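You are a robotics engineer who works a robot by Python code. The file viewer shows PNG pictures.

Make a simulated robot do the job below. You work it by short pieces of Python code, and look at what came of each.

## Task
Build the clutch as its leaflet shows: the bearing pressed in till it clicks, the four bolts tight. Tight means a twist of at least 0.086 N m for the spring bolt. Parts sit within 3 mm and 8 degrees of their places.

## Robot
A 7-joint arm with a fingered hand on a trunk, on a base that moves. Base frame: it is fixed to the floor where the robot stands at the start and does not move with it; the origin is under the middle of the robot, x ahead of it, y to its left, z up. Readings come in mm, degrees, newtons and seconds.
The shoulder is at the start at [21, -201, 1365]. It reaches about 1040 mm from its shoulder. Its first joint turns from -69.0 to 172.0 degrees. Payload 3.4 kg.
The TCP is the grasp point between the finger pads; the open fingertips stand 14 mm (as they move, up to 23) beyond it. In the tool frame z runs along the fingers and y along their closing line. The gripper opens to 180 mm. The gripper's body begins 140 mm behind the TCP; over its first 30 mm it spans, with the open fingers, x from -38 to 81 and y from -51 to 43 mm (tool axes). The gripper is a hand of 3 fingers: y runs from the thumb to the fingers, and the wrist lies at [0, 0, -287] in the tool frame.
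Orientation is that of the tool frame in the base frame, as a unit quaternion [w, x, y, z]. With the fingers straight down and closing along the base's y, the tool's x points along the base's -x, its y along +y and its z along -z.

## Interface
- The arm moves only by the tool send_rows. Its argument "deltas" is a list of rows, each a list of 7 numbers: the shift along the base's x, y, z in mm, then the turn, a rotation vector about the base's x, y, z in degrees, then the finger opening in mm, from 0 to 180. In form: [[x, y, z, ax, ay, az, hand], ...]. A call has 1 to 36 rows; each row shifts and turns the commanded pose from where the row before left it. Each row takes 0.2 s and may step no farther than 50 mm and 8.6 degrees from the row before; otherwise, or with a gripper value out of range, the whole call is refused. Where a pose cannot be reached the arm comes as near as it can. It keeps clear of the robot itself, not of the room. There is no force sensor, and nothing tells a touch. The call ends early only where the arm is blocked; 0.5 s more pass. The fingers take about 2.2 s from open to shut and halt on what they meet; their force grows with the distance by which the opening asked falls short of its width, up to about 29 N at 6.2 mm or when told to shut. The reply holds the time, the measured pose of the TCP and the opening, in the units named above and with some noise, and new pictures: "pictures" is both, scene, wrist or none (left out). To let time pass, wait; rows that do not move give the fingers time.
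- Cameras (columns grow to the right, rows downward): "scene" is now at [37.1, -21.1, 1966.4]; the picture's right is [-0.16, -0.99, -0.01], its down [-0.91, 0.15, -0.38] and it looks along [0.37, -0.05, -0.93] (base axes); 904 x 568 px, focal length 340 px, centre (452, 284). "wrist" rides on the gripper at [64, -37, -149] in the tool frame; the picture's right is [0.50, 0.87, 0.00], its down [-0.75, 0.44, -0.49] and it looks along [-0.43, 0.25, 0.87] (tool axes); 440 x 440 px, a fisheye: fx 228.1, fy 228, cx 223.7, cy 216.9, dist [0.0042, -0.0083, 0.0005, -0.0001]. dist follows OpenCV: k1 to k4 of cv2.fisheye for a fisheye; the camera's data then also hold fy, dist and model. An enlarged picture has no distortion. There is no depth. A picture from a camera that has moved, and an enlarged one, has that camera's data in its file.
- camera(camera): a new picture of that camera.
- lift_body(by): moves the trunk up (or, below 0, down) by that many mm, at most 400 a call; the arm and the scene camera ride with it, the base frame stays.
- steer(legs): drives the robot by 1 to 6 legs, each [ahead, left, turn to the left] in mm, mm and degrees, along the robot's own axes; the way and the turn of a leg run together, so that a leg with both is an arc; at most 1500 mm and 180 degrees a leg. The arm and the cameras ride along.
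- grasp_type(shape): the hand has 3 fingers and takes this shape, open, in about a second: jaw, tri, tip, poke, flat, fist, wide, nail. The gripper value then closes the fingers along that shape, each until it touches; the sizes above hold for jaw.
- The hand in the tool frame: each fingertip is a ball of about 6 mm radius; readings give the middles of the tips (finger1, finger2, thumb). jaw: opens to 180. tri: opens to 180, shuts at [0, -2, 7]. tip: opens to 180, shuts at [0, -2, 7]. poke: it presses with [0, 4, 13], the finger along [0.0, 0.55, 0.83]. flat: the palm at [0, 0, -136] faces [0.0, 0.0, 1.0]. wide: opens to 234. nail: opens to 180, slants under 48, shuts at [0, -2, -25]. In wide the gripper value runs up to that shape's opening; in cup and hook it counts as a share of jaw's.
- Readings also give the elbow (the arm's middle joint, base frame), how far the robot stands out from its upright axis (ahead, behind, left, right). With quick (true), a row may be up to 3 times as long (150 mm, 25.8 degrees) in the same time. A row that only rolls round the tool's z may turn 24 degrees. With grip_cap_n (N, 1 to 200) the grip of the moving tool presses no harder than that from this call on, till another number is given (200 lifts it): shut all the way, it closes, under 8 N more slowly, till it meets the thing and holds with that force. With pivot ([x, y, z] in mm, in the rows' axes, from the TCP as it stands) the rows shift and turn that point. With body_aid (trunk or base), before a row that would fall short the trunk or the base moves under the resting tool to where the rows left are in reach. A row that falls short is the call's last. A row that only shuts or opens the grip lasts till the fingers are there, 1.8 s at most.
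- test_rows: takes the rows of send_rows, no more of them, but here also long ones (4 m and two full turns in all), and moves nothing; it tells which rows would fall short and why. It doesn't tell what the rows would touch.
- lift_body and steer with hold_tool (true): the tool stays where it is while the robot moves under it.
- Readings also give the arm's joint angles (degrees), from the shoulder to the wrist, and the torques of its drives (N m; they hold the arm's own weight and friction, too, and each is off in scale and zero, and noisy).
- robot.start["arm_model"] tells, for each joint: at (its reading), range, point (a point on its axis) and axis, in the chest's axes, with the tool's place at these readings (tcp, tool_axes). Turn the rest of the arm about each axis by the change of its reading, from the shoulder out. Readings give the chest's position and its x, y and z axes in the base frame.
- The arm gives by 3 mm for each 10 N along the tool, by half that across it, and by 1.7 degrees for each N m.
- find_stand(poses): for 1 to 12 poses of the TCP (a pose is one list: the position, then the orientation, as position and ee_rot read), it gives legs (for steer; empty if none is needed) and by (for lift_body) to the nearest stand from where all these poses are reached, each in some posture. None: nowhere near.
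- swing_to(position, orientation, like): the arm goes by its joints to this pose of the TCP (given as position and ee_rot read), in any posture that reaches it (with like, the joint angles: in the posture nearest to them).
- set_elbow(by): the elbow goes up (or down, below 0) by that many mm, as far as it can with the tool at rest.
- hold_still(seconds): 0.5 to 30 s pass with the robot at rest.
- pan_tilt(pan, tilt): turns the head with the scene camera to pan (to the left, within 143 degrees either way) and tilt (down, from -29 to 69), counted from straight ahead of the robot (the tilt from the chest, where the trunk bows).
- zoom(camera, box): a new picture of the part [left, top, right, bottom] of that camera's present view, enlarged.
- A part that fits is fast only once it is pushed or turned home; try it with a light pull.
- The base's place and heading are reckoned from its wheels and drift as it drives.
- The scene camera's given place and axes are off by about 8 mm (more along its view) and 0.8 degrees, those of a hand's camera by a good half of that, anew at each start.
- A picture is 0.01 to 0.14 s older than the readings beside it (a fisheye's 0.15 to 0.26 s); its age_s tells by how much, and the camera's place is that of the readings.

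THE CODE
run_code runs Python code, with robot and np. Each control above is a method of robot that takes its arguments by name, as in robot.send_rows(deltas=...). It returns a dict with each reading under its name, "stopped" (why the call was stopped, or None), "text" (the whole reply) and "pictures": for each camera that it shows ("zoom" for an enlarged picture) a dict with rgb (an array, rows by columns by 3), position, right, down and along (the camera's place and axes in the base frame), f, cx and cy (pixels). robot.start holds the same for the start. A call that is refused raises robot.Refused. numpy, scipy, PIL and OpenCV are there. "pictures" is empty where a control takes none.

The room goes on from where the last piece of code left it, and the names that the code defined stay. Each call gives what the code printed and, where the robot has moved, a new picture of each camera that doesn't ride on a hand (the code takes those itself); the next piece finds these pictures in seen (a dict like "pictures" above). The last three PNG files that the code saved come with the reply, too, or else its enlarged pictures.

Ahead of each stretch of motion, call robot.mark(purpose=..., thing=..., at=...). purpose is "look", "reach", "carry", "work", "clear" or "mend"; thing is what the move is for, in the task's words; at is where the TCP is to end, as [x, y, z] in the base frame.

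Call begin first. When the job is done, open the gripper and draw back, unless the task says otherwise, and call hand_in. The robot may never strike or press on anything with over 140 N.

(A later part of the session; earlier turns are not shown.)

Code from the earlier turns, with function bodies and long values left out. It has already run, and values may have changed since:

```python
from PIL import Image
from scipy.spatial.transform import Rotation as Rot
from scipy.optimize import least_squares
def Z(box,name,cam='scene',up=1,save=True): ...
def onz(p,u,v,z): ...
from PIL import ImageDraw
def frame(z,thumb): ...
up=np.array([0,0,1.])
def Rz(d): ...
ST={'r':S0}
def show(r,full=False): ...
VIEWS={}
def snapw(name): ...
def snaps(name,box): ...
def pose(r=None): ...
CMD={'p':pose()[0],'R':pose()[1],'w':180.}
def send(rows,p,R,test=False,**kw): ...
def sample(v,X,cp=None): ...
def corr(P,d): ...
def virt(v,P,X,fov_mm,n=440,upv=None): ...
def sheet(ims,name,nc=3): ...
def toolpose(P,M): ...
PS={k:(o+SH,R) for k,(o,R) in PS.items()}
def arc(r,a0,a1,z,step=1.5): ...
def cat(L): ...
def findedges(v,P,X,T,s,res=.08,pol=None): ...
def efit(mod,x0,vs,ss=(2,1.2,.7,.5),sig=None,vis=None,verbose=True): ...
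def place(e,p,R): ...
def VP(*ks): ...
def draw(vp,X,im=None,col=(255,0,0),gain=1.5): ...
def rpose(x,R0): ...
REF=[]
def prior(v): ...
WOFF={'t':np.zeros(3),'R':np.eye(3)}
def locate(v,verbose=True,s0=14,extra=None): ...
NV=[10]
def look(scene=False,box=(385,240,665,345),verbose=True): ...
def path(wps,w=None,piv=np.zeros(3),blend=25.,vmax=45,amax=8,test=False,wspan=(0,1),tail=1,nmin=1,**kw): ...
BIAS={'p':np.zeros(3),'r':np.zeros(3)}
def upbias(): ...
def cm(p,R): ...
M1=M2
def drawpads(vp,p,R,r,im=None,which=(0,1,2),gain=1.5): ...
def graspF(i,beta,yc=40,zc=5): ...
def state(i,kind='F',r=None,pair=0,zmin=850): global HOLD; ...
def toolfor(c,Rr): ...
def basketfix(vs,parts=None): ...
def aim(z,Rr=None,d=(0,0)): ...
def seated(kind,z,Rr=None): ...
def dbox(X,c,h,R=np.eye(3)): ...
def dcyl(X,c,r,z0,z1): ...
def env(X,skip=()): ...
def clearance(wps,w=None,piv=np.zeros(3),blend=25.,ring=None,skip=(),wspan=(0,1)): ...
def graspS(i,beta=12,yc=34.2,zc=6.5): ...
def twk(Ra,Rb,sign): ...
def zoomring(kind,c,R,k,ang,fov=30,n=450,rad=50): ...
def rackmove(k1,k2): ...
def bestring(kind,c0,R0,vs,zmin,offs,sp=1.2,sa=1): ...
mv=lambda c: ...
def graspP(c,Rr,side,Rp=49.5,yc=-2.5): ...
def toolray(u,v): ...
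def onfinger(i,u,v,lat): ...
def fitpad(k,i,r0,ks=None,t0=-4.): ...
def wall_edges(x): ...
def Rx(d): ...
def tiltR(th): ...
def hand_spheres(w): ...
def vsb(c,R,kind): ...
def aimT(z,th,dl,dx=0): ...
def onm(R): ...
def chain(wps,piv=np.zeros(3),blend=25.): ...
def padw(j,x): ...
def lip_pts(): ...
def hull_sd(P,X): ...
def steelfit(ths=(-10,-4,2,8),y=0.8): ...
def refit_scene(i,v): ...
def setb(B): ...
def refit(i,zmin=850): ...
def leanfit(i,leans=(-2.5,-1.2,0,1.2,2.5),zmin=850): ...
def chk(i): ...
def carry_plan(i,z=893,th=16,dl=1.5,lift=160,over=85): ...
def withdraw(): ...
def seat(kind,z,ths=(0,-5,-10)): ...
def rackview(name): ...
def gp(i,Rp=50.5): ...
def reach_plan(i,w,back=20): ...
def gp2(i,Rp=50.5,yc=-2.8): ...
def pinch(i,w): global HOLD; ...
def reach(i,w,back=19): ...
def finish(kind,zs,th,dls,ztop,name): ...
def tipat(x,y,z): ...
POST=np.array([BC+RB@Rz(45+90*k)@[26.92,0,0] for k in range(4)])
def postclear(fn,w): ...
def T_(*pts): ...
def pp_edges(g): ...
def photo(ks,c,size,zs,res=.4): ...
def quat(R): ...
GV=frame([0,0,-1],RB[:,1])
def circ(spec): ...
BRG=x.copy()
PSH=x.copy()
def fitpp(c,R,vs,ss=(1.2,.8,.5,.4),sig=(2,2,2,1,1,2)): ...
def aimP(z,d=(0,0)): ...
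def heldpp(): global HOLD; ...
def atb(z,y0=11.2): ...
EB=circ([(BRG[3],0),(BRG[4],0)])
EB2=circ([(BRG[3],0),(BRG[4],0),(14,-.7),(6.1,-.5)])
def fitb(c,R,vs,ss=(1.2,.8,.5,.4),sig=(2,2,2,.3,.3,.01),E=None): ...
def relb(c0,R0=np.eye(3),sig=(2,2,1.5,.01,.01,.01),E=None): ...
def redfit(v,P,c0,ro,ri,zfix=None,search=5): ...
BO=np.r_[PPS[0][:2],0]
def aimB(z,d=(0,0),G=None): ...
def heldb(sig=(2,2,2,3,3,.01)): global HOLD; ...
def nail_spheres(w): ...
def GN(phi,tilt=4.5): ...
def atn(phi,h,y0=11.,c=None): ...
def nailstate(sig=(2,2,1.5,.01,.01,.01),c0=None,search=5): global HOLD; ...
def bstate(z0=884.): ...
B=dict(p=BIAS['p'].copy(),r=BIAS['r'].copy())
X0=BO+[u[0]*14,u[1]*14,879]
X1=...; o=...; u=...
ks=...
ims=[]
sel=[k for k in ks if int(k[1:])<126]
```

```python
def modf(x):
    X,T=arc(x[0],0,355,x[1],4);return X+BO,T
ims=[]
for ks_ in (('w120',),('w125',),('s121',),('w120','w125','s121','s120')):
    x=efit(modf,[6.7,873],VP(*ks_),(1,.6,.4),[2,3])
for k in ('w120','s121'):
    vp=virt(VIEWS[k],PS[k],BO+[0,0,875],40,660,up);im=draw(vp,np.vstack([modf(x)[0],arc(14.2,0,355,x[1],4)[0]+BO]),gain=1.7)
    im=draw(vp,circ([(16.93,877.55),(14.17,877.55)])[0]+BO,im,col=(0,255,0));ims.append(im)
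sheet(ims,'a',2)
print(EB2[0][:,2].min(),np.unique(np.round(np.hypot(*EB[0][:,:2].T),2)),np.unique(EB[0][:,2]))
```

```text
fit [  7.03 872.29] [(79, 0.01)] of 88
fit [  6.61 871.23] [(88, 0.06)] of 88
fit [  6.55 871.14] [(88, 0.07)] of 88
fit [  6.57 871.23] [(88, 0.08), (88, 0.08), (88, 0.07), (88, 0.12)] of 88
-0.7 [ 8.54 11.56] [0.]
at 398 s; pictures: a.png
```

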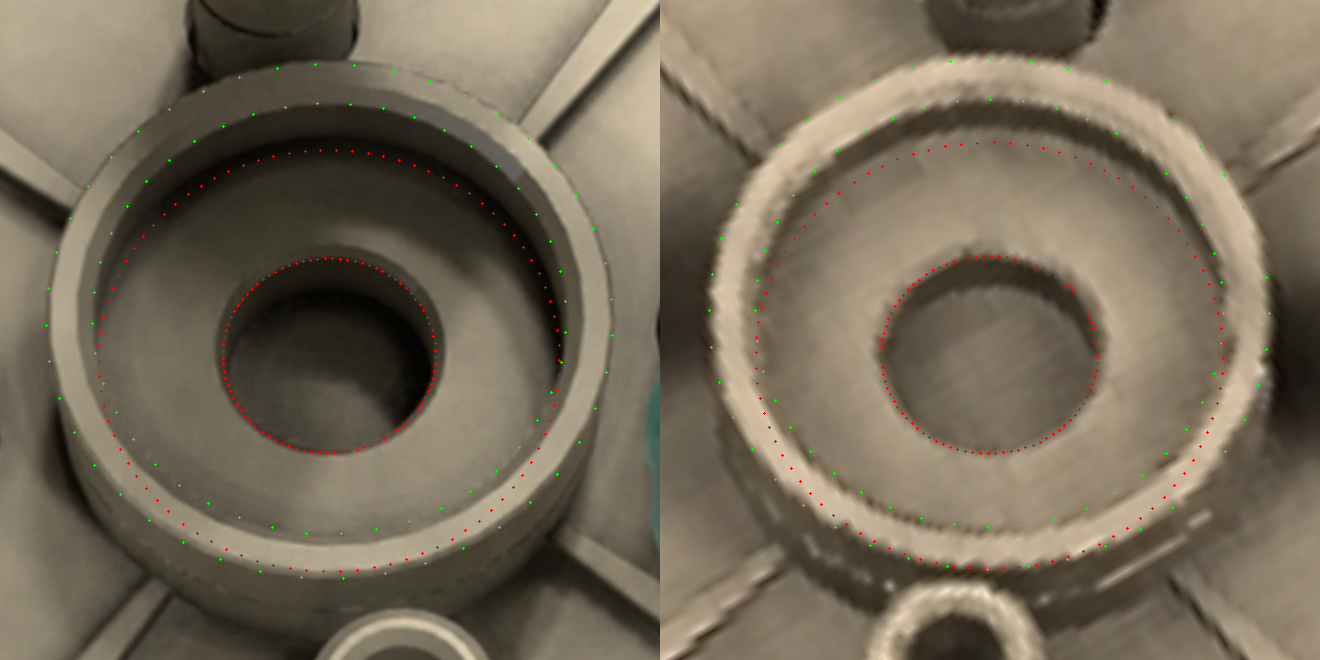

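```python
def radprof(k,z,angs,rs):
    A=np.radians(angs)[:,None];G=np.stack([BO[0]+rs[None]*np.cos(A),BO[1]+rs[None]*np.sin(A),np.full((len(angs),len(rs)),z)],-1)
    return sample(VIEWS[k],G,PS[k])[0].astype(float).mean(-1).mean(0)
rs=np.arange(12,19,.02);a0=np.degrees(np.arctan2(.6,.8));angs=np.arange(a0-5,a0+5,.25)
from scipy.ndimage import gaussian_filter1d
from scipy.signal import find_peaks
for k in ('w136','w137','w138','w139'):
    p=radprof(k,877.55,angs,rs);g=gaussian_filter1d(p,3,order=1);i,_=find_peaks(abs(g),height=.5)
    o=PS[k][0];L=np.hypot(*(o-BO)[:2]);tn=(L-14)/(o[2]-879)
    print(k,'tan',round(tn,3),[(round(rs[j],2),round(g[j],1)) for j in i])
Image.new('RGB',(8,8)).save('a.png')
```

```text
w136 tan 0.444 [(np.float64(12.7), np.float64(-3.6)), (np.float64(13.54), np.float64(-0.9)), (np.float64(14.1), np.float64(-0.6)), (np.float64(14.82), np.float64(3.2)), (np.float64(15.52), np.float64(1.0)), (np.float64(16.4), np.float64(-2.7)), (np.float64(16.84), np.float64(-2.0))]
w137 tan 0.321 [(np.float64(12.1), np.float64(-2.4)), (np.float64(13.12), np.float64(-3.6)), (np.float64(13.62), np.float64(-0.6)), (np.float64(14.24), np.float64(-0.5)), (np.float64(14.9), np.float64(3.0)), (np.float64(15.74), np.float64(0.6)), (np.float64(16.48), np.float64(-1.9)), (np.float64(16.88), np.float64(-1.5))]
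w138 tan 0.352 [(np.float64(12.12), np.float64(1.0)), (np.float64(13.32), np.float64(-3.9)), (np.float64(14.0), np.float64(-0.6)), (np.float64(14.9), np.float64(2.4)), (np.float64(16.86), np.float64(-1.3))]
w139 tan 0.352 [(np.float64(12.16), np.float64(2.3)), (np.float64(12.94), np.float64(0.6)), (np.float64(13.32), np.float64(-3.4)), (np.float64(14.0), np.float64(-0.6)), (np.float64(14.88), np.float64(2.2)), (np.float64(16.84), np.float64(-1.1))]
at 398 s; pictures: a.png
```

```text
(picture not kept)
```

```python
print(PSH)
ims=[]
for k in ('w121','w122','w124','w116','w115','s121'):
    vp=virt(VIEWS[k],PS[k],np.array(PSH[:3])-[0,0,8],70,440,up);im=draw(vp,arc(8,0,350,0,15)[0]+PSH[:3],gain=1.6);ImageDraw.Draw(im).text((2,2),k,fill=(255,255,0));ims.append(im)
sheet(ims,'a',3)
Z([615,240,660,290],'z1')
for phi in (-60,-30,0,30,60,90,180):
    G=Rz(phi)@frame([0,0,-1],[0,1,0])
    print(phi,robot.find_stand(poses=[[522,-374.4,822,*quat(G)]])['text'][:200].replace('\n',' '))
```

```text
[ 522.03 -374.38  819.49    7.52]
-60 legs: [[0.0, -75.0, 0.0]] by: -100.0
-30 legs: [[0.0, -75.0, 0.0]] by: -100.0
0 legs: [[0.0, -75.0, 0.0]] by: -100.0
30 legs: [[0.0, -75.0, 0.0]] by: -100.0
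60 legs: [[0.0, -75.0, 0.0]] by: -100.0
90 legs: [[0.0, -75.0, 0.0]] by: -100.0
180 legs: [[0.0, -75.0, 0.0]] by: -100.0
at 398 s; pictures: scene, a.png, z1.png
```

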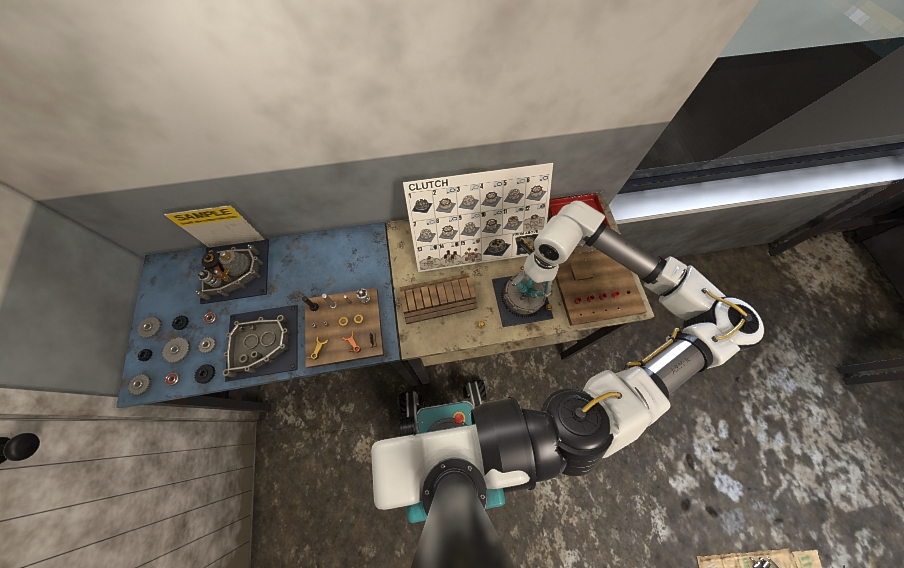

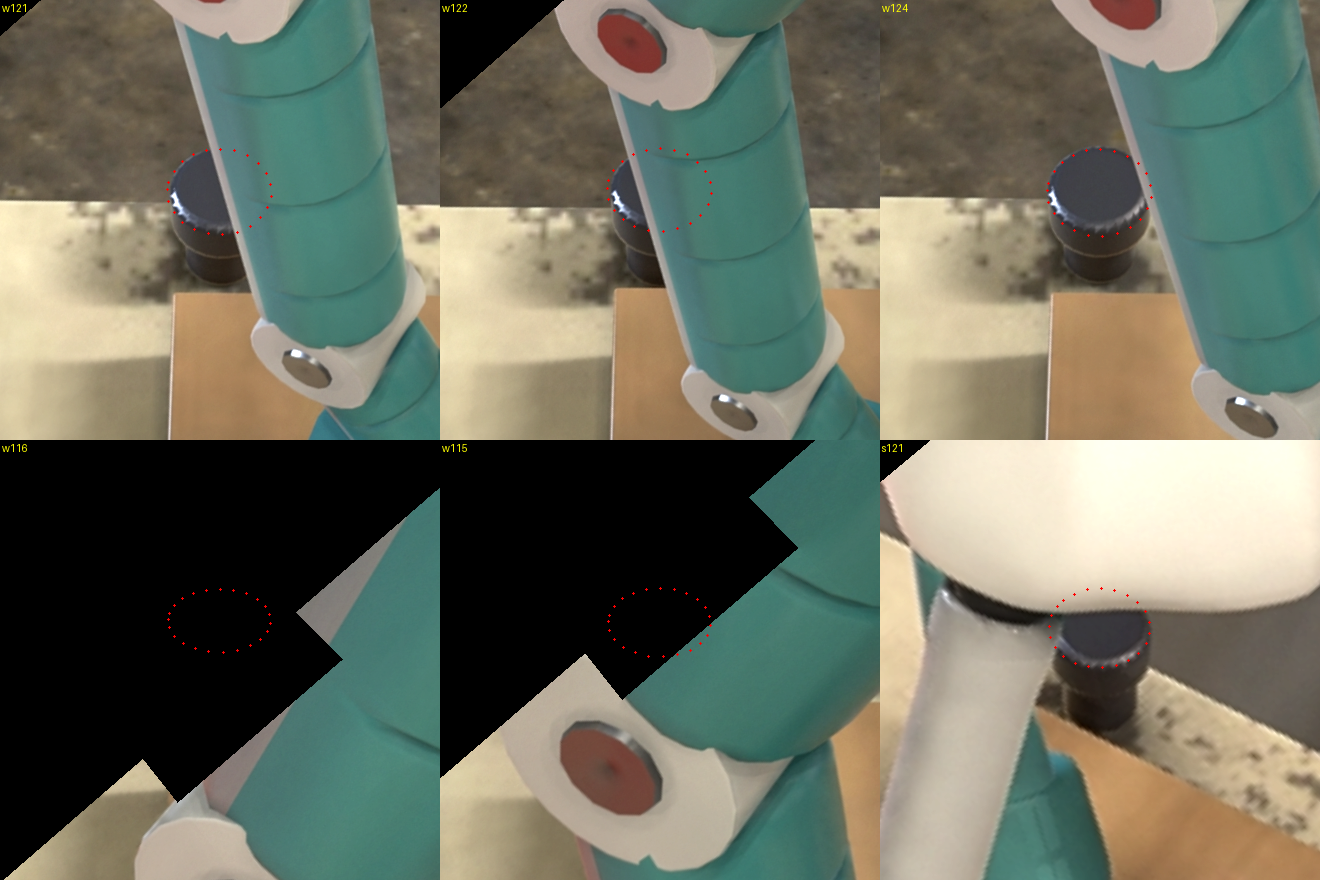

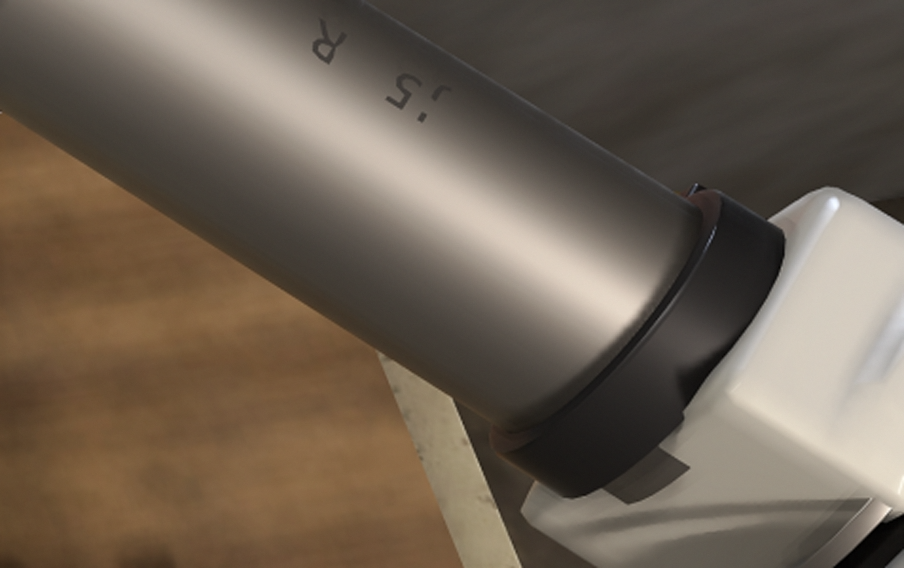

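```python
vp=virt(VIEWS['w124'],PS['w124'],np.array(PSH[:3])-[0,0,8],70,440,up)
print('corner',onz(vp,172,294,819),'edge',onz(vp,295,294,819),'side',onz(vp,168,435,819),'table edge',onz(vp,20,198,799.6),onz(vp,150,199,799.6))
vq=virt(VIEWS['s121'],PS['s121'],np.array(PSH[:3])-[0,0,8],70,440,up)
print(onz(vq,160,268,819),onz(vq,435,398,819))
print([ (k,PS[k][0].round(0)) for k in PS if k[0]=='s'][:3])
ims=[]
pc=np.array(PSH[:3])
for k in ('w124','s121','s122','s123','s124','s126'):
    if k not in PS: continue
    vp=virt(VIEWS[k],PS[k],pc-[0,0,8],36,440,up);im=draw(vp,circ([(6.8,0),(8,-1.2),(8,-8),(5.5,-19.9)])[0]+pc,gain=2.2);ImageDraw.Draw(im).text((2,2),k,fill=(255,255,0));ims.append(im)
sheet(ims,'a',3)
```

```text
corner [ 528.48 -356.43  819.  ] edge [ 510.32 -357.01  819.  ] side [ 527.92 -334.01  819.  ] table edge [ 556.47 -385.1   799.6 ] [ 534.26 -385.6   799.6 ]
[ 521.04 -356.19  819.  ] [ 471.27 -358.96  819.  ]
[('s0', array([  37.,  -17., 1963.])), ('s1', array([  34.,  280., 1963.])), ('s2', array([  82.,  280., 1811.]))]
at 398 s; pictures: a.png
```

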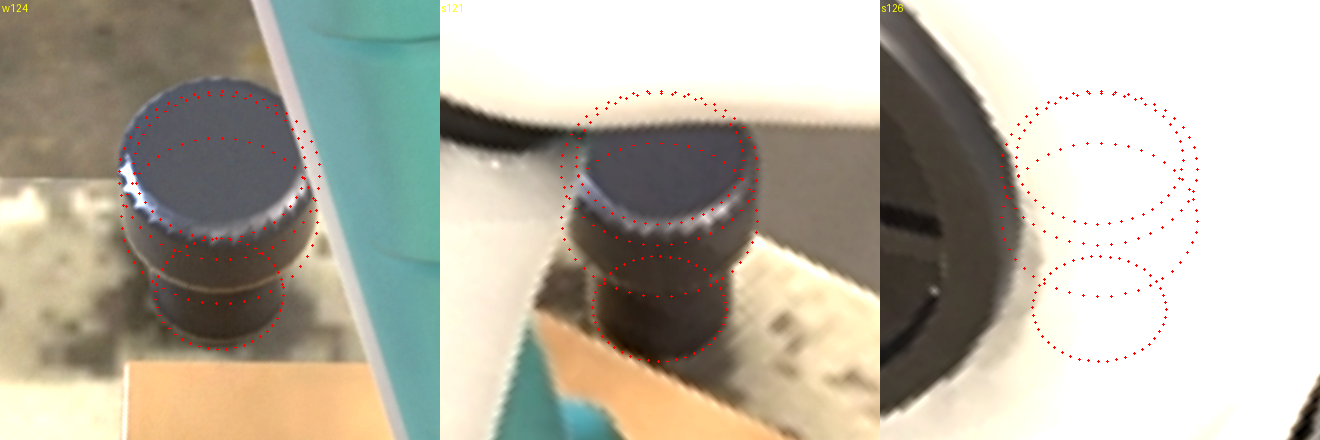

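```python
setb(B)
t=cm(BO+[0,0,925],GV)
robot.mark(purpose='clear',thing='bearing',at=[float(x) for x in t[0]])
path([t],w=28,vmax=14,wspan=(.55,1),tail=2,pictures='none')
look(True,box=(480,235,670,335))
c,R=bstate()
```

```text
t 399.5 pos [399.7, 6.1, 924.3] q [-0.002, 1.0, 0.008, 0.001] w 26.8 stopped None
  joints [71.4, 73.0, -64.7, 119.6, -93.6, 96.8, -45.7] tq [14.29, 5.12, 9.63, 0.83, 0.94, -0.02, -0.05] tips [[16.6, 10.3, 7.7], [-17.0, 10.1, 6.9], [0.1, -20.4, 8.0]]
  err [-3.24  2.84  2.75] [ 0.51 -0.28  0.24]
locate wrist [46, 9] med 0.02 d [-1.48 -1.33  1.05  0.04  0.2  -0.36]
w140 tool [399.36   7.05 923.32] minus cmd [-3.58  3.79  1.77] [ 0.48 -0.33  0.7 ]
locate scene [53, 23] med 0.03 d [ 0.3  -0.42  0.23 -0.03 -0.03 -0.01]
coarse (np.float32(1.335144), np.float64(881.0))
fit [400.38   6.08 880.27   0.14   0.14  -0.  ] [(85, 0.06), (80, 0.11)] of 88
vs boss [  0.44  -0.26 880.27] tilt [ 0.14 -0.14]
at 400 s; pictures: scene, a.png
```

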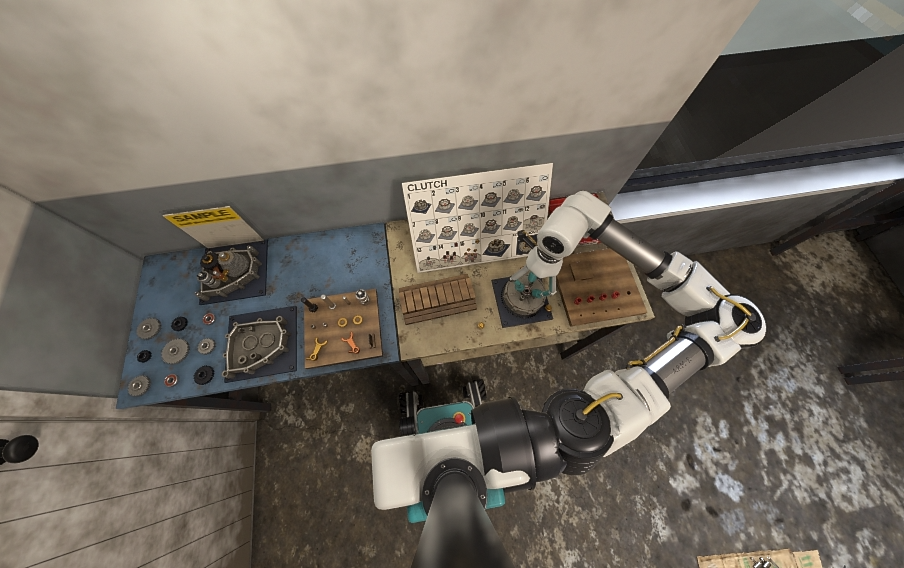

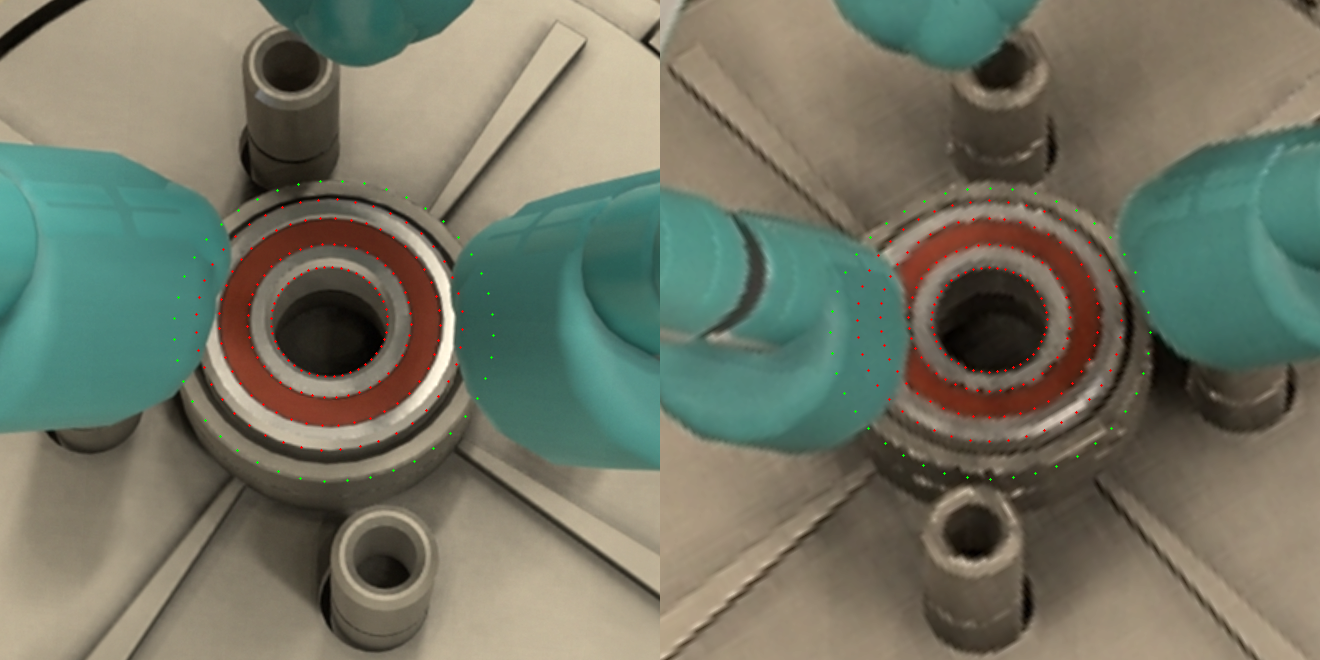

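```python
BO=np.r_[c[:2],0.];BRT=880.3
def GZ(phi): return Rz(phi)@frame([0,0,-1],[0,1,0])
def tr(p,R):
    d=np.array(p)-CMD['p'];a=np.degrees(Rot.from_matrix(R@CMD['R'].T).as_rotvec())
    return robot.test_rows(deltas=[[*map(float,d),*map(float,a),28]])['text'].split('\n')[0][:150]
for sh in (110,140,160):
    print('shift',sh)
    for nm,p,phi in (('pusher',(526,-378,818),-52),('pusher up',(526,-378,880),-52),('boltA',(341,148,820),0),('boltA',(341,148,900),0),('boltC',(557,-128,820),0),('boltD',(350,-65,825),0),('basket',(381,25,930),0),('basket',(381,25,890),-100),('basket',(381,25,890),110)):
        print(' ',nm,tr(np.array(p)+[0,sh,0],GZ(phi)))
Image.new('RGB',(8,8)).save('a.png')
```

```text
shift 110
  pusher every row is in reach
  pusher up every row is in reach
  boltA every row is in reach
  boltA every row is in reach
  boltC every row is in reach
  boltD every row is in reach
  basket every row is in reach
  basket every row is in reach
  basket every row is in reach
shift 140
  pusher every row is in reach
  pusher up every row is in reach
  boltA every row is in reach
  boltA every row is in reach
  boltC every row is in reach
  boltD every row is in reach
  basket every row is in reach
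  basket every row is in reach
  basket every row is in reach
shift 160
  pusher every row is in reach
  pusher up every row is in reach
  boltA every row is in reach
  boltA every row is in reach
  boltC every row is in reach
  boltD every row is in reach
  basket every row is in reach
  basket every row is in reach
  basket every row is in reach
at 400 s; pictures: scene, a.png
```

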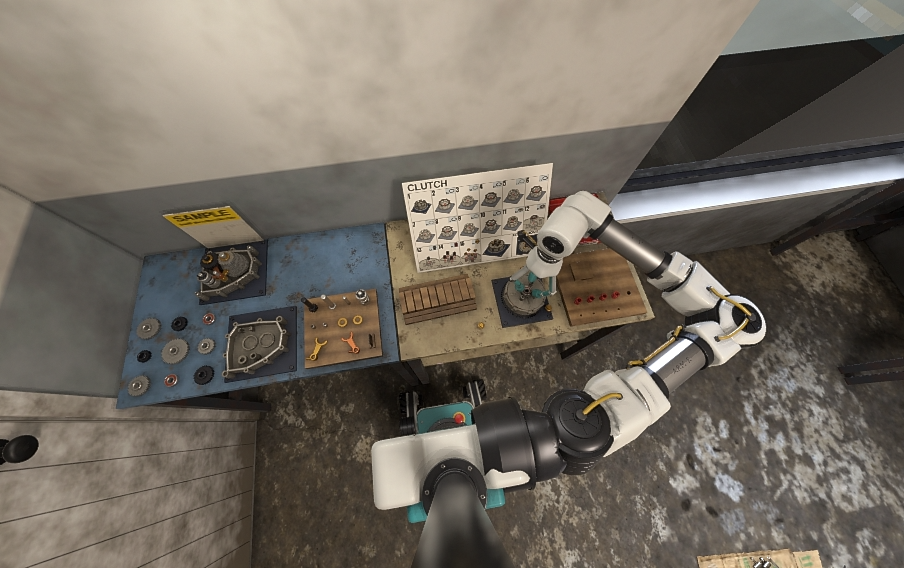

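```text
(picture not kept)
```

```python
r0=ST['r'];b0=np.array(r0['robot x, y, heading'])
robot.mark(purpose='reach',thing='pusher',at=[522,-374,850])
r=robot.steer(legs=[[0,-130,0]]);show(r);b1=np.array(r['robot x, y, heading']);print(b0,b1,r['chest position'])
Rb=Rz(b1[2]-b0[2]);CMD['p']=np.r_[b1[:2],0]+Rb@(CMD['p']-np.r_[b0[:2],0]);CMD['R']=Rb@CMD['R']
print(CMD['p'],pose()[0]-CMD['p'],WOFF)
im=Image.fromarray(r['pictures']['scene']['rgb']);im.save('a.png')
```

```text
t 401.4 pos [400.3, -129.6, 924.5] q [-0.001, 1.0, 0.007, -0.001] w 27.1 stopped None
  joints [71.4, 72.8, -64.7, 119.4, -93.5, 97.1, -45.7] tq [13.55, 5.36, 9.61, 1.34, 0.89, -0.08, -0.01] tips [[16.6, 10.3, 7.7], [-17.0, 10.1, 6.9], [0.1, -20.4, 8.0]]
[  0.5 296.8   0.3] [  3.3 162.1   0.1] [19.0, 156.9, 1213.8]
[ 404.71 -132.85  921.55] [-4.41  3.25  2.95] {'t': array([0., 0., 0.]), 'R': array([[1., 0., 0.],
       [0., 1., 0.],
       [0., 0., 1.]])}
at 401 s; pictures: scene, a.png
```

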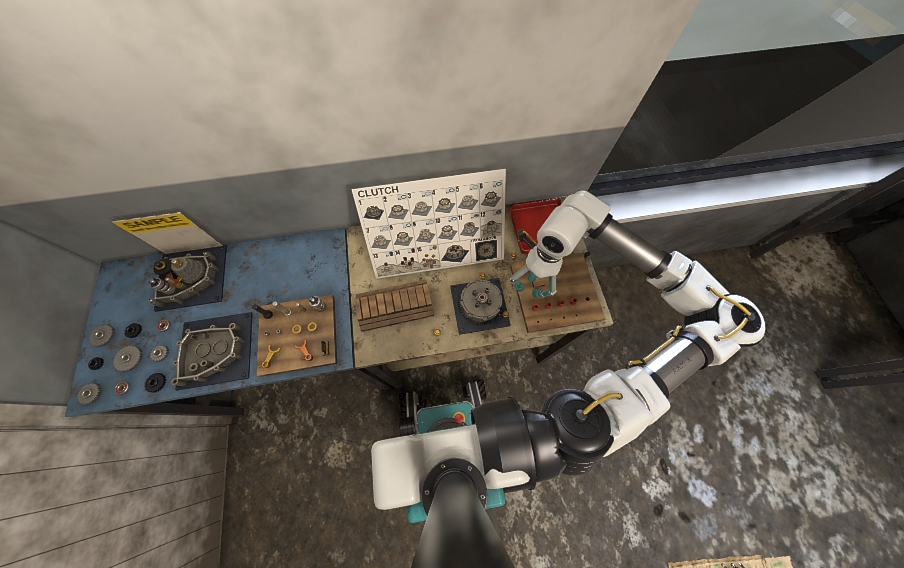

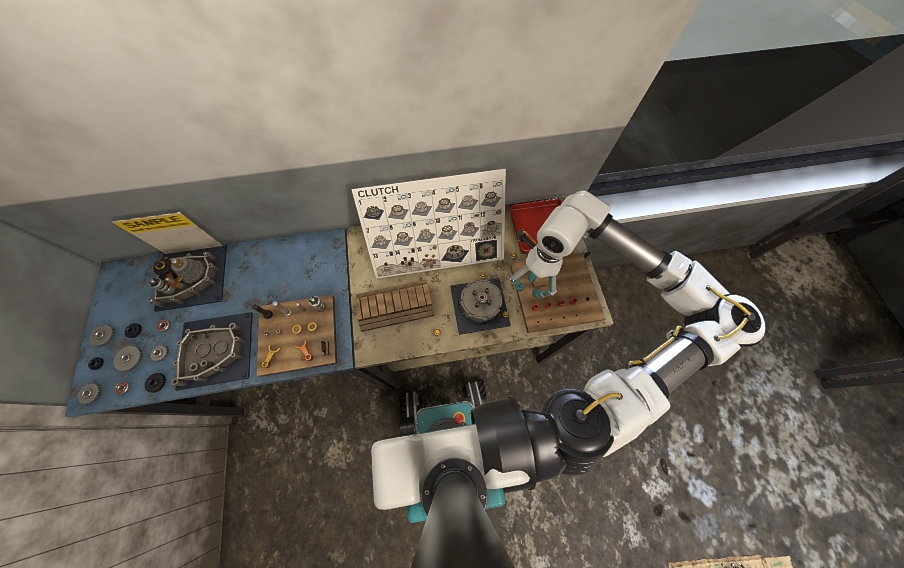

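```python
NV[0]+=1;kw_='w%d'%NV[0];ks_='s%d'%NV[0]
snapw(kw_);snaps(ks_,[400,205,640,365])
PS[ks_]=locate(VIEWS[ks_],True,s0=30);PS[kw_]=locate(VIEWS[kw_],True,s0=30)
for k in (ks_,kw_):
    P0=prior(VIEWS[k]);P=PS[k];print(k,P0[0],P[0],np.degrees(Rot.from_matrix(P[1]@P0[1].T).as_rotvec()))
print(toolpose(PS[kw_],M1)[0]-CMD['p'])
print([(G.shape,G[0,0],G[-1,-1],len(cs)) for G,I,cs in REF])
ims=[draw(virt(VIEWS[k],PS[k],BO+[0,0,870],160,660,up),np.vstack([circ([(11.56,880.3)])[0]+BO]+[arc(4.5,0,350,887,20)[0]+np.r_[q[:2],0] for q in POST]),gain=1.4) for k in (kw_,ks_)]
sheet(ims,'a',2)
```

```text
locate scene [100, 122] med 0.03 d [-1.64 -0.82  0.48 -0.03 -0.   -0.1 ]
locate wrist [21, 0] med 0.04 d [-4.47 -3.35 -2.76  0.1   0.27 -0.57]
s141 [  81.75  146.35 1812.71] [  82.92  147.83 1812.56] [-0.03  0.04  0.1 ]
w141 [ 455.48  -91.11 1064.12] [ 456.89  -85.08 1064.87] [ 0.1  -0.06  0.63]
[-4.2   8.4   3.38]
[((720, 1920, 3), array([620.  , 560.  , 799.59]), array([ 260.5 , -399.5 ,  799.59]), 156), ((620, 920, 3), array([ 692. ,  350. , 1075.6]), array([536.99, -98.99, 790.45]), 220)]
at 401 s; pictures: a.png
```

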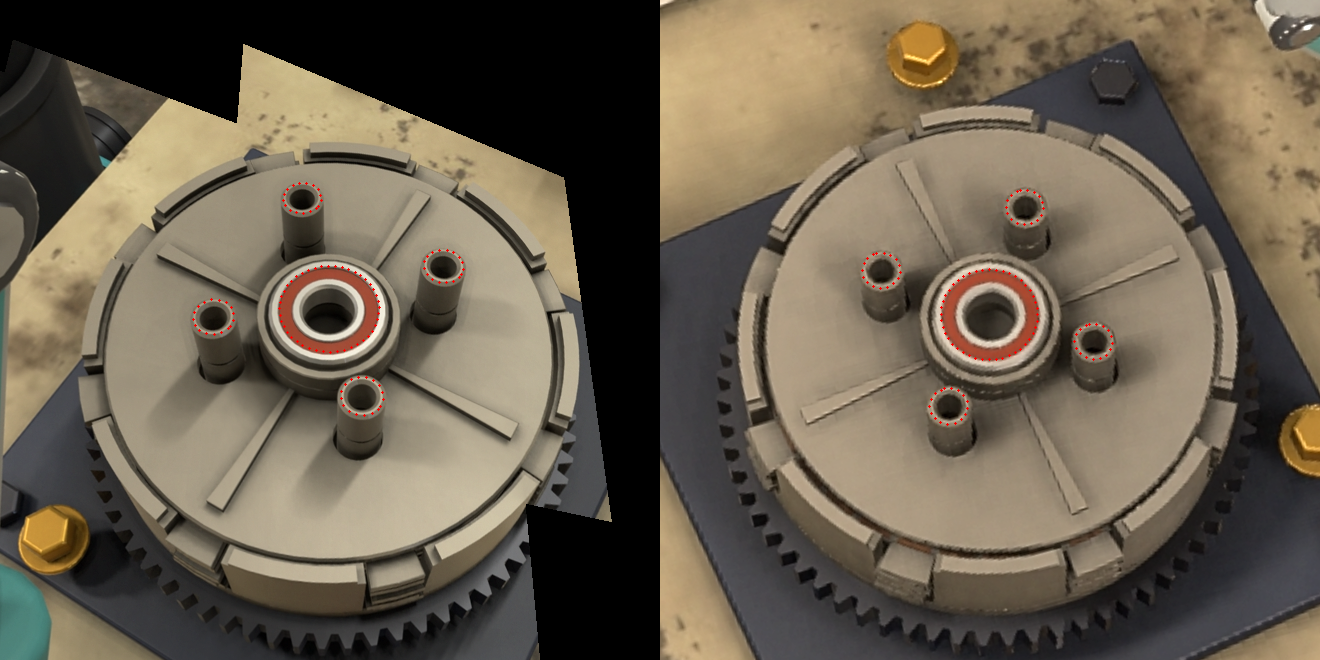

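```python
Pp=corr(prior(VIEWS[ks_]),np.array([.35,-.55,.22,-.035,-.04,-.01]));Pt=PS[ks_]
yw=np.degrees(Rot.from_matrix(Pt[1]@Pp[1].T).as_rotvec())[2];WOFF['R']=Rz(yw);WOFF['t']=Pt[0]-WOFF['R']@Pp[0];WOFF['t'][2]=0;print(yw,WOFF['t'])
PS[kw_]=locate(VIEWS[kw_]);ST['k']=kw_;ST['ks']=ks_;ST['p'],ST['R']=toolpose(PS[kw_],M1);upbias();print(BIAS)
SB=(440,225,640,335)
BIAS['p']=BIAS['p']+[0.8,-0.5,-0.5];BIAS['r']=np.array([.2,0,.7])
pc=np.array(PSH[:3])
t=cm(pc+[0,0,24],GZ(-52));m=cm([505,-340,885],GZ(-45))
clearance([m,t],blend=30)
robot.mark(purpose='reach',thing='pusher',at=[float(x) for x in t[0]])
path([m,t],w=28,blend=30,tail=3,pictures='none')
look(True,box=SB)
vs=VP(ST['k'],ST['ks'])
sheet([draw(virt(*v,pc,90,660,up),circ([(6.8,0),(8,-1.2),(8,-8),(5.8,-19.9)])[0]+pc,gain=1.6) for v in vs],'a',2)
```

```text
0.07220747956030348 [0.82 1.81 0.  ]
locate wrist [21, 0] med 0.04 d [-3.03 -1.95 -1.96  0.02  0.26 -0.49]
{'p': array([-4.07,  8.55,  3.48]), 'r': array([ 0.31, -0.07,  0.87])}
clearance [((-7.6, 0.98, 14), 'board'), ((23.1, 1.0, 28), 'leaflet')]
t 404.4 pos [521.2, -379.3, 844.3] q [-0.001, 0.898, -0.441, 0.004] w 27.1 stopped None
  joints [64.5, 73.8, -63.5, 74.1, -97.5, 86.3, -38.8] tq [16.13, 10.45, 10.4, 1.66, 0.91, -0.04, -0.08] tips [[16.6, 10.3, 7.7], [-17.0, 10.1, 6.9], [0.1, -20.4, 8.0]]
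  err [-4.1   3.13  3.79] [ 0.1  -0.46  0.39]
locate wrist [3, 0] med 0.04 d [-0.34 -1.9  -0.18  0.08  0.05 -0.13]
w142 tool [ 523.46 -377.26  844.39] minus cmd [-1.85  5.17  3.88] [ 0.14 -0.43  0.58]
locate scene [84, 55] med 0.03 d [-0.08 -0.81  0.46 -0.05  0.04 -0.05]
at 404 s; pictures: scene, a.png
```

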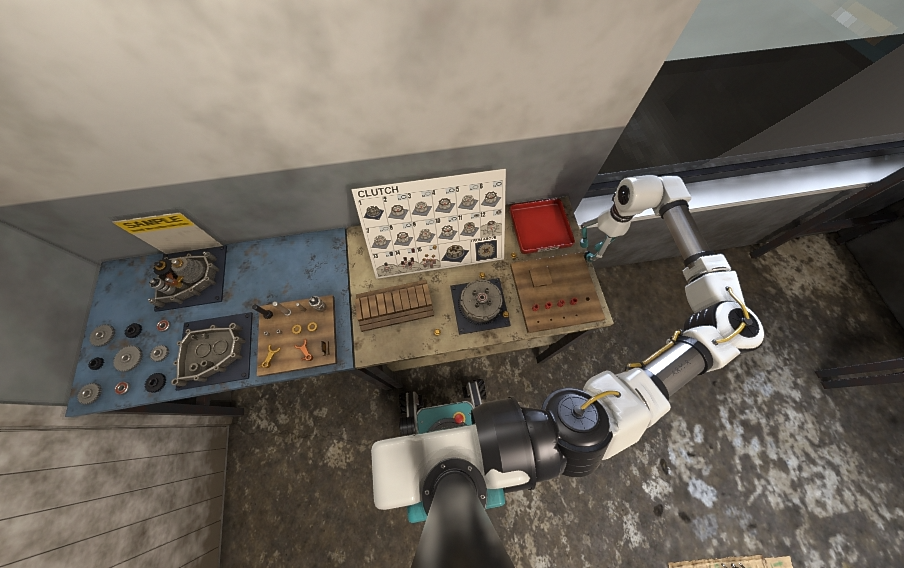

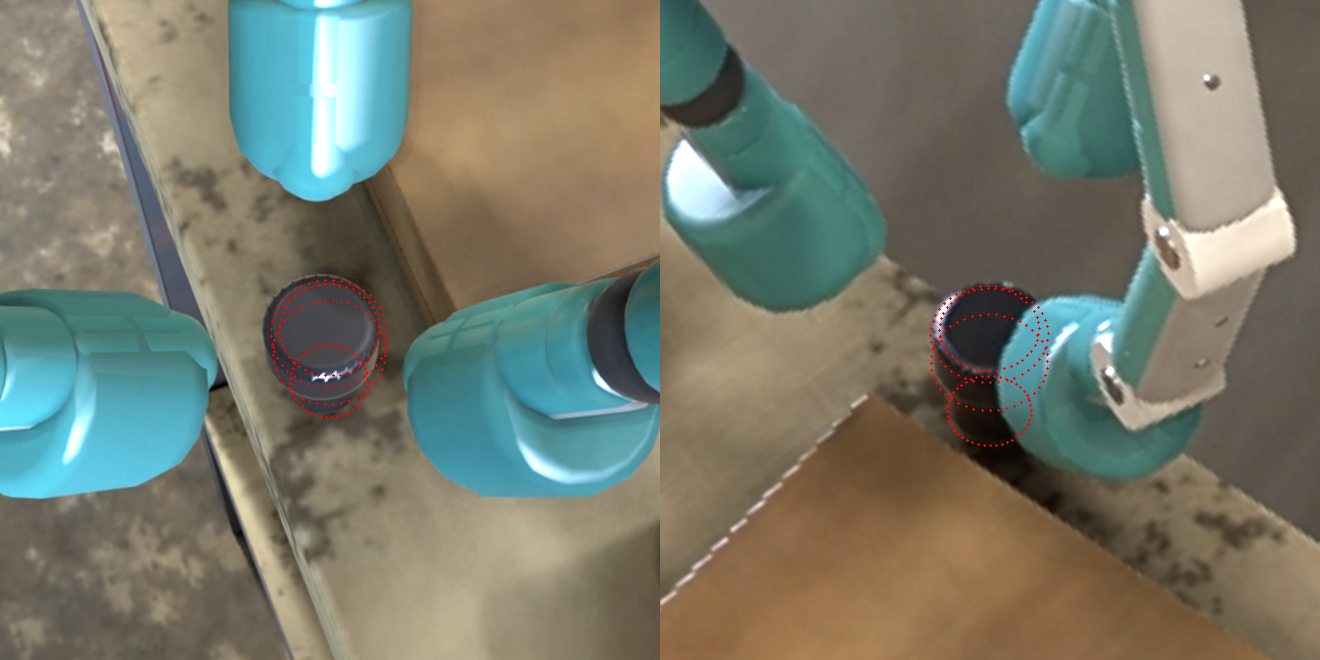

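```python
def sil(o,c,R,r,z0,z1,n=6):
    """two silhouette lines of a cylinder (axis R[:,2] through c) seen from o"""
    u=(o-c)@R;L=np.hypot(*u[:2]);a=np.arctan2(u[1],u[0]);b=np.arccos(r/L);X=[];T=[]
    for s in (-1,1):
        for z in np.linspace(z0,z1,n): X.append([r*np.cos(a+s*b),r*np.sin(a+s*b),z]);T.append([0,0,1.])
    return np.array(X),np.array(T)
def azi(o,c,R): u=(o-c)@R;return np.degrees(np.arctan2(u[1],u[0]))
PD=dict(rt=6.8,rh=8.,ch=1.2,hh=7.5,rs=5.8,L=19.9)
def pmodel(o,c,R,D=None):
    D=D or PD;a=azi(o,c,R)
    return cat([arc(D['rt'],0,354,0,6),arc(D['rh'],a-85,a+85,-D['ch'],6),arc(D['rh'],a+100,a+260,-D['ch'],6),arc(D['rh'],a-85,a+85,-D['hh'],6),sil(o,c,R,D['rh'],-2,-6.5),arc(D['rs'],a-60,a+60,-D['L']+.6,8)])
v=VP(ST['k'])[0];o=v[1][0];c0=pc+[-.2,-1,0]
E0=pmodel(o,c0,np.eye(3))
def mod(x):
    D=dict(PD,rt=x[2],rh=x[3],ch=x[4],hh=x[5],rs=x[6]);return place(pmodel(o,c0,np.eye(3),D),np.r_[x[:2],819.5],np.eye(3))
x=efit(mod,[*c0[:2],6.8,8,1.2,7.5,5.8],[v],(.8,.5,.4),[2,2,.5,.3,.5,1,.3])
pw=np.r_[x[:2],819.5];print('in tool',ST['R'].T@(pw-ST['p']),'world d',pw-ST['p'])
sheet([draw(virt(*v,pw-[0,0,6],32,660,up),mod(x)[0],gain=2),draw(virt(*v,pw-[0,0,6],32,660,up),np.zeros((0,3)),gain=2)],'a',2)
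```

```text
fit [ 521.15 -375.26    6.87    7.96    0.95    7.7     5.73] [(164, 0.06)] of 168
in tool [-3.13  0.73 24.87] world d [ -2.31   2.   -24.89]
at 404 s; pictures: a.png
```

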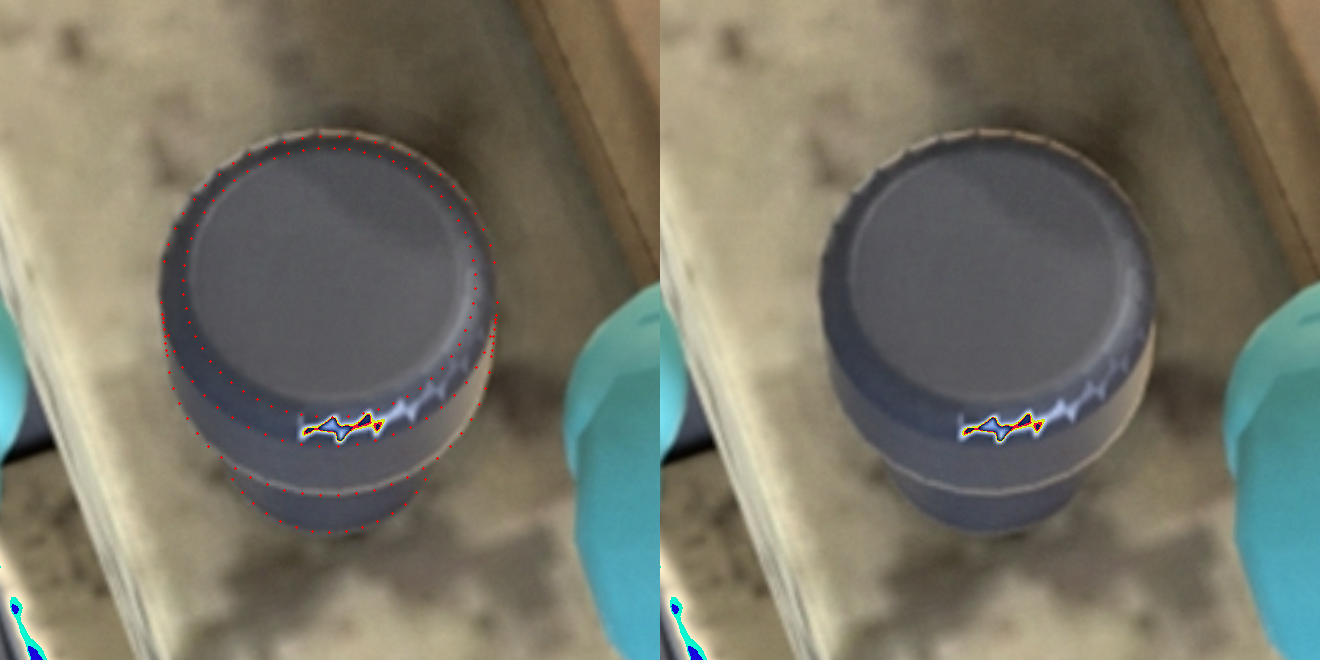

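```python
PD.update(rt=6.5,ch=1.5,hh=7.7,rs=5.73)
x=efit(mod,[521.2,-375.2,6.5,8,1.5,7.7,5.73],[v],(.4,.3),[2,2,.3,.2,.5,1,.3])
PD.update(rt=x[2],rh=x[3],ch=x[4],hh=x[5],rs=x[6]);pw=np.r_[x[:2],819.5]
upbias()
t=cm(pw+[0,0,2.8],GZ(-52));m=cm(pw+[0,0,17],GZ(-52))
robot.mark(purpose='reach',thing='pusher',at=[float(x) for x in t[0]])
path([m,t],blend=4,vmax=9,tail=3,pictures='none')
look(True,box=SB)
def pfit(c0,R0=np.eye(3),vs=None,sig=(2,2,.01,.01,.01,.01),ss=(1.2,.7,.4),show_=True):
    vs=vs or VP(ST['k']);c,R=np.array(c0,float),R0
    Es=[pmodel(P[0],c,R) for v,P in vs]
    x=efitm(lambda x,i:place(Es[i],*rpose(x,R0)),[*c,0,0,0],vs,ss,sig);c,R=rpose(x,R0)
    print('pusher',c,'in tool',ST['R'].T@(c-ST['p']),'tilt',np.degrees(R[:2,2]))
    if show_: sheet([draw(virt(*v,c-[0,0,8],50,660,up),place(E,c,R)[0],gain=1.7) for v,E in zip(vs,Es)],'a',2)
    return c,R
def efitm(mod,x0,vs,ss=(2,1.2,.7,.5),sig=None,verbose=True,mask=True):
    """per-view models; edges on the teal fingers are left out"""
    x=np.array(x0,float);x0=x.copy();sig=np.array(sig,float)
    for s in ss:
        E=[]
        for i,(v,P) in enumerate(vs):
            X,T=mod(x,i);n,y,ok=findedges(v,P,X,T,s)
            if mask:
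                d=X-P[0];d/=np.linalg.norm(d,axis=1)[:,None];N=np.cross(d,T);N/=np.linalg.norm(N,axis=1)[:,None]+1e-9
                G=X[:,None]+N[:,None]*np.linspace(-s-.3,s+.3,5)[None,:,None];col=sample(v,G,P)[0].astype(float)
                teal=((col[...,1]-col[...,0])>.22*col[...,1]+3)&(col[...,1]>.75*col[...,2]);ok&=~teal.any(1)
            E.append((n,y,ok))
        def res(x,raw=False):
            o=[]
            for i,((v,P),(n,y,ok)) in enumerate(zip(vs,E)):
                X,_=mod(x,i);C=(X[ok]-P[0])@P[1];o.append(((C[:,:2]/C[:,2:]-y[ok])*n[ok]).sum(1)*C[:,2])
            if raw: return o
            o=np.concatenate(o);c=max(s/4,.12);return np.r_[np.sign(o)*np.sqrt(c*c*np.log1p((o/c)**2))/.3,(x-x0)/sig]
        x=least_squares(res,x,max_nfev=15).x
    if verbose: print('fit',x,[(len(o),round(float(np.median(abs(o))),2) if len(o) else None) for o in res(x,True)])
    return x
c,R=pfit(pw,ss=(2,1.2,.7,.4))
```

```text
fit [ 520.93 -375.2     6.65    7.98    1.45    8.25    5.89] [(163, 0.06)] of 168
t 405.8 pos [518.2, -376.7, 821.7] q [0.0, 0.898, -0.441, -0.001] w 27.1 stopped None
  joints [62.5, 73.3, -64.2, 73.6, -97.4, 84.1, -38.8] tq [15.32, 10.89, 10.14, 1.85, 0.85, -0.17, -0.07] tips [[16.6, 10.3, 7.7], [-17.0, 10.1, 6.9], [0.1, -20.4, 8.0]]
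  err [-4.58  3.67  3.28] [ 0.19 -0.33  0.27]
locate wrist [2, 0] med 0.04 d [ 0.19 -0.67 -0.21 -0.04  0.07 -0.06]
w143 tool [ 519.61 -375.69  820.71] minus cmd [-3.17  4.68  2.29] [ 0.13 -0.22  0.41]
locate scene [79, 55] med 0.02 d [-0.02 -0.77  0.44 -0.05  0.04 -0.04]
fit [ 520.58 -375.34  819.5    -0.     -0.     -0.  ] [(167, 0.11)]
pusher [ 520.58 -375.34  819.5 ] in tool [ 0.32 -0.99  1.2 ] tilt [-0.  0.]
at 406 s; pictures: scene, a.png
```

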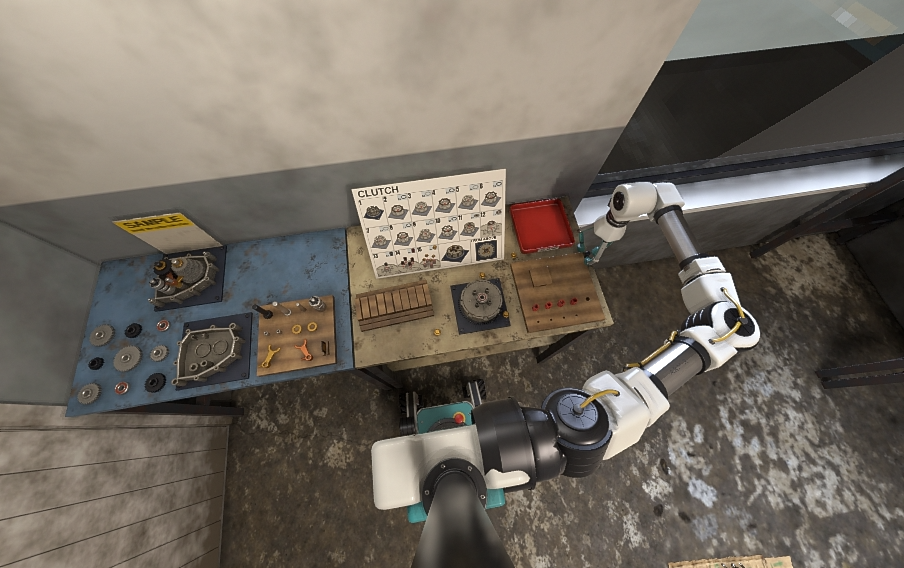

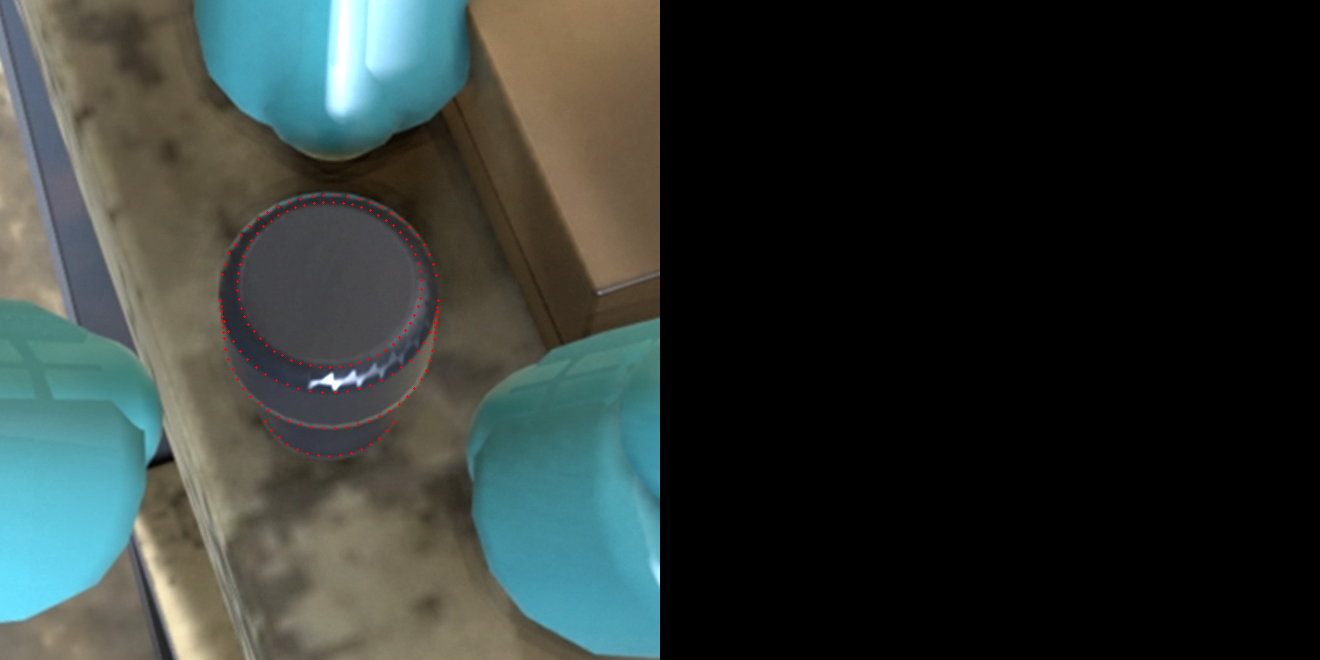

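```python
d=ST['R']@np.array([.15,-.85,0])+[0,0,1.1]
robot.mark(purpose='reach',thing='pusher',at=[float(x) for x in CMD['p']+d])
send([[*map(float,d),0,0,0,24],[0,0,0,0,0,0,21],[0,0,0,0,0,0,0],[0,0,0,0,0,0,0],[0,0,0,0,0,0,0]],CMD['p']+d,CMD['R'],grip_cap_n=7.5,pictures='none')
look(False)
c,R=pfit(ST['p']+ST['R']@[0,0,2.7],sig=(2,2,.7,4,4,.01),ss=(1.5,1,.6,.4))
```

```text
t 407.9 pos [519.1, -377.6, 822.5] q [0.0, 0.898, -0.441, -0.001] w 13.7 stopped None
  joints [62.6, 73.3, -64.1, 73.6, -97.4, 84.2, -38.8] tq [15.5, 10.52, 10.25, 1.88, 0.9, -0.11, -0.05] tips [[11.1, 7.1, 7.0], [-10.1, 5.9, 7.6], [0.0, -10.9, 6.6]]
  err [-4.44  2.37  2.99] [ 0.19 -0.33  0.27]
locate wrist [3, 0] med 0.03 d [-0.68 -2.4  -1.14  0.02  0.16 -0.25]
w144 tool [ 520.82 -374.93  822.69] minus cmd [-2.72  5.03  3.18] [ 0.24 -0.32  0.64]
fit [ 520.06 -375.45  820.12    0.26   -1.57   -0.  ] [(91, 0.09)]
pusher [ 520.06 -375.45  820.12] in tool [-0.05  0.91  2.57] tilt [-1.57 -0.26]
at 408 s; pictures: scene, a.png
```

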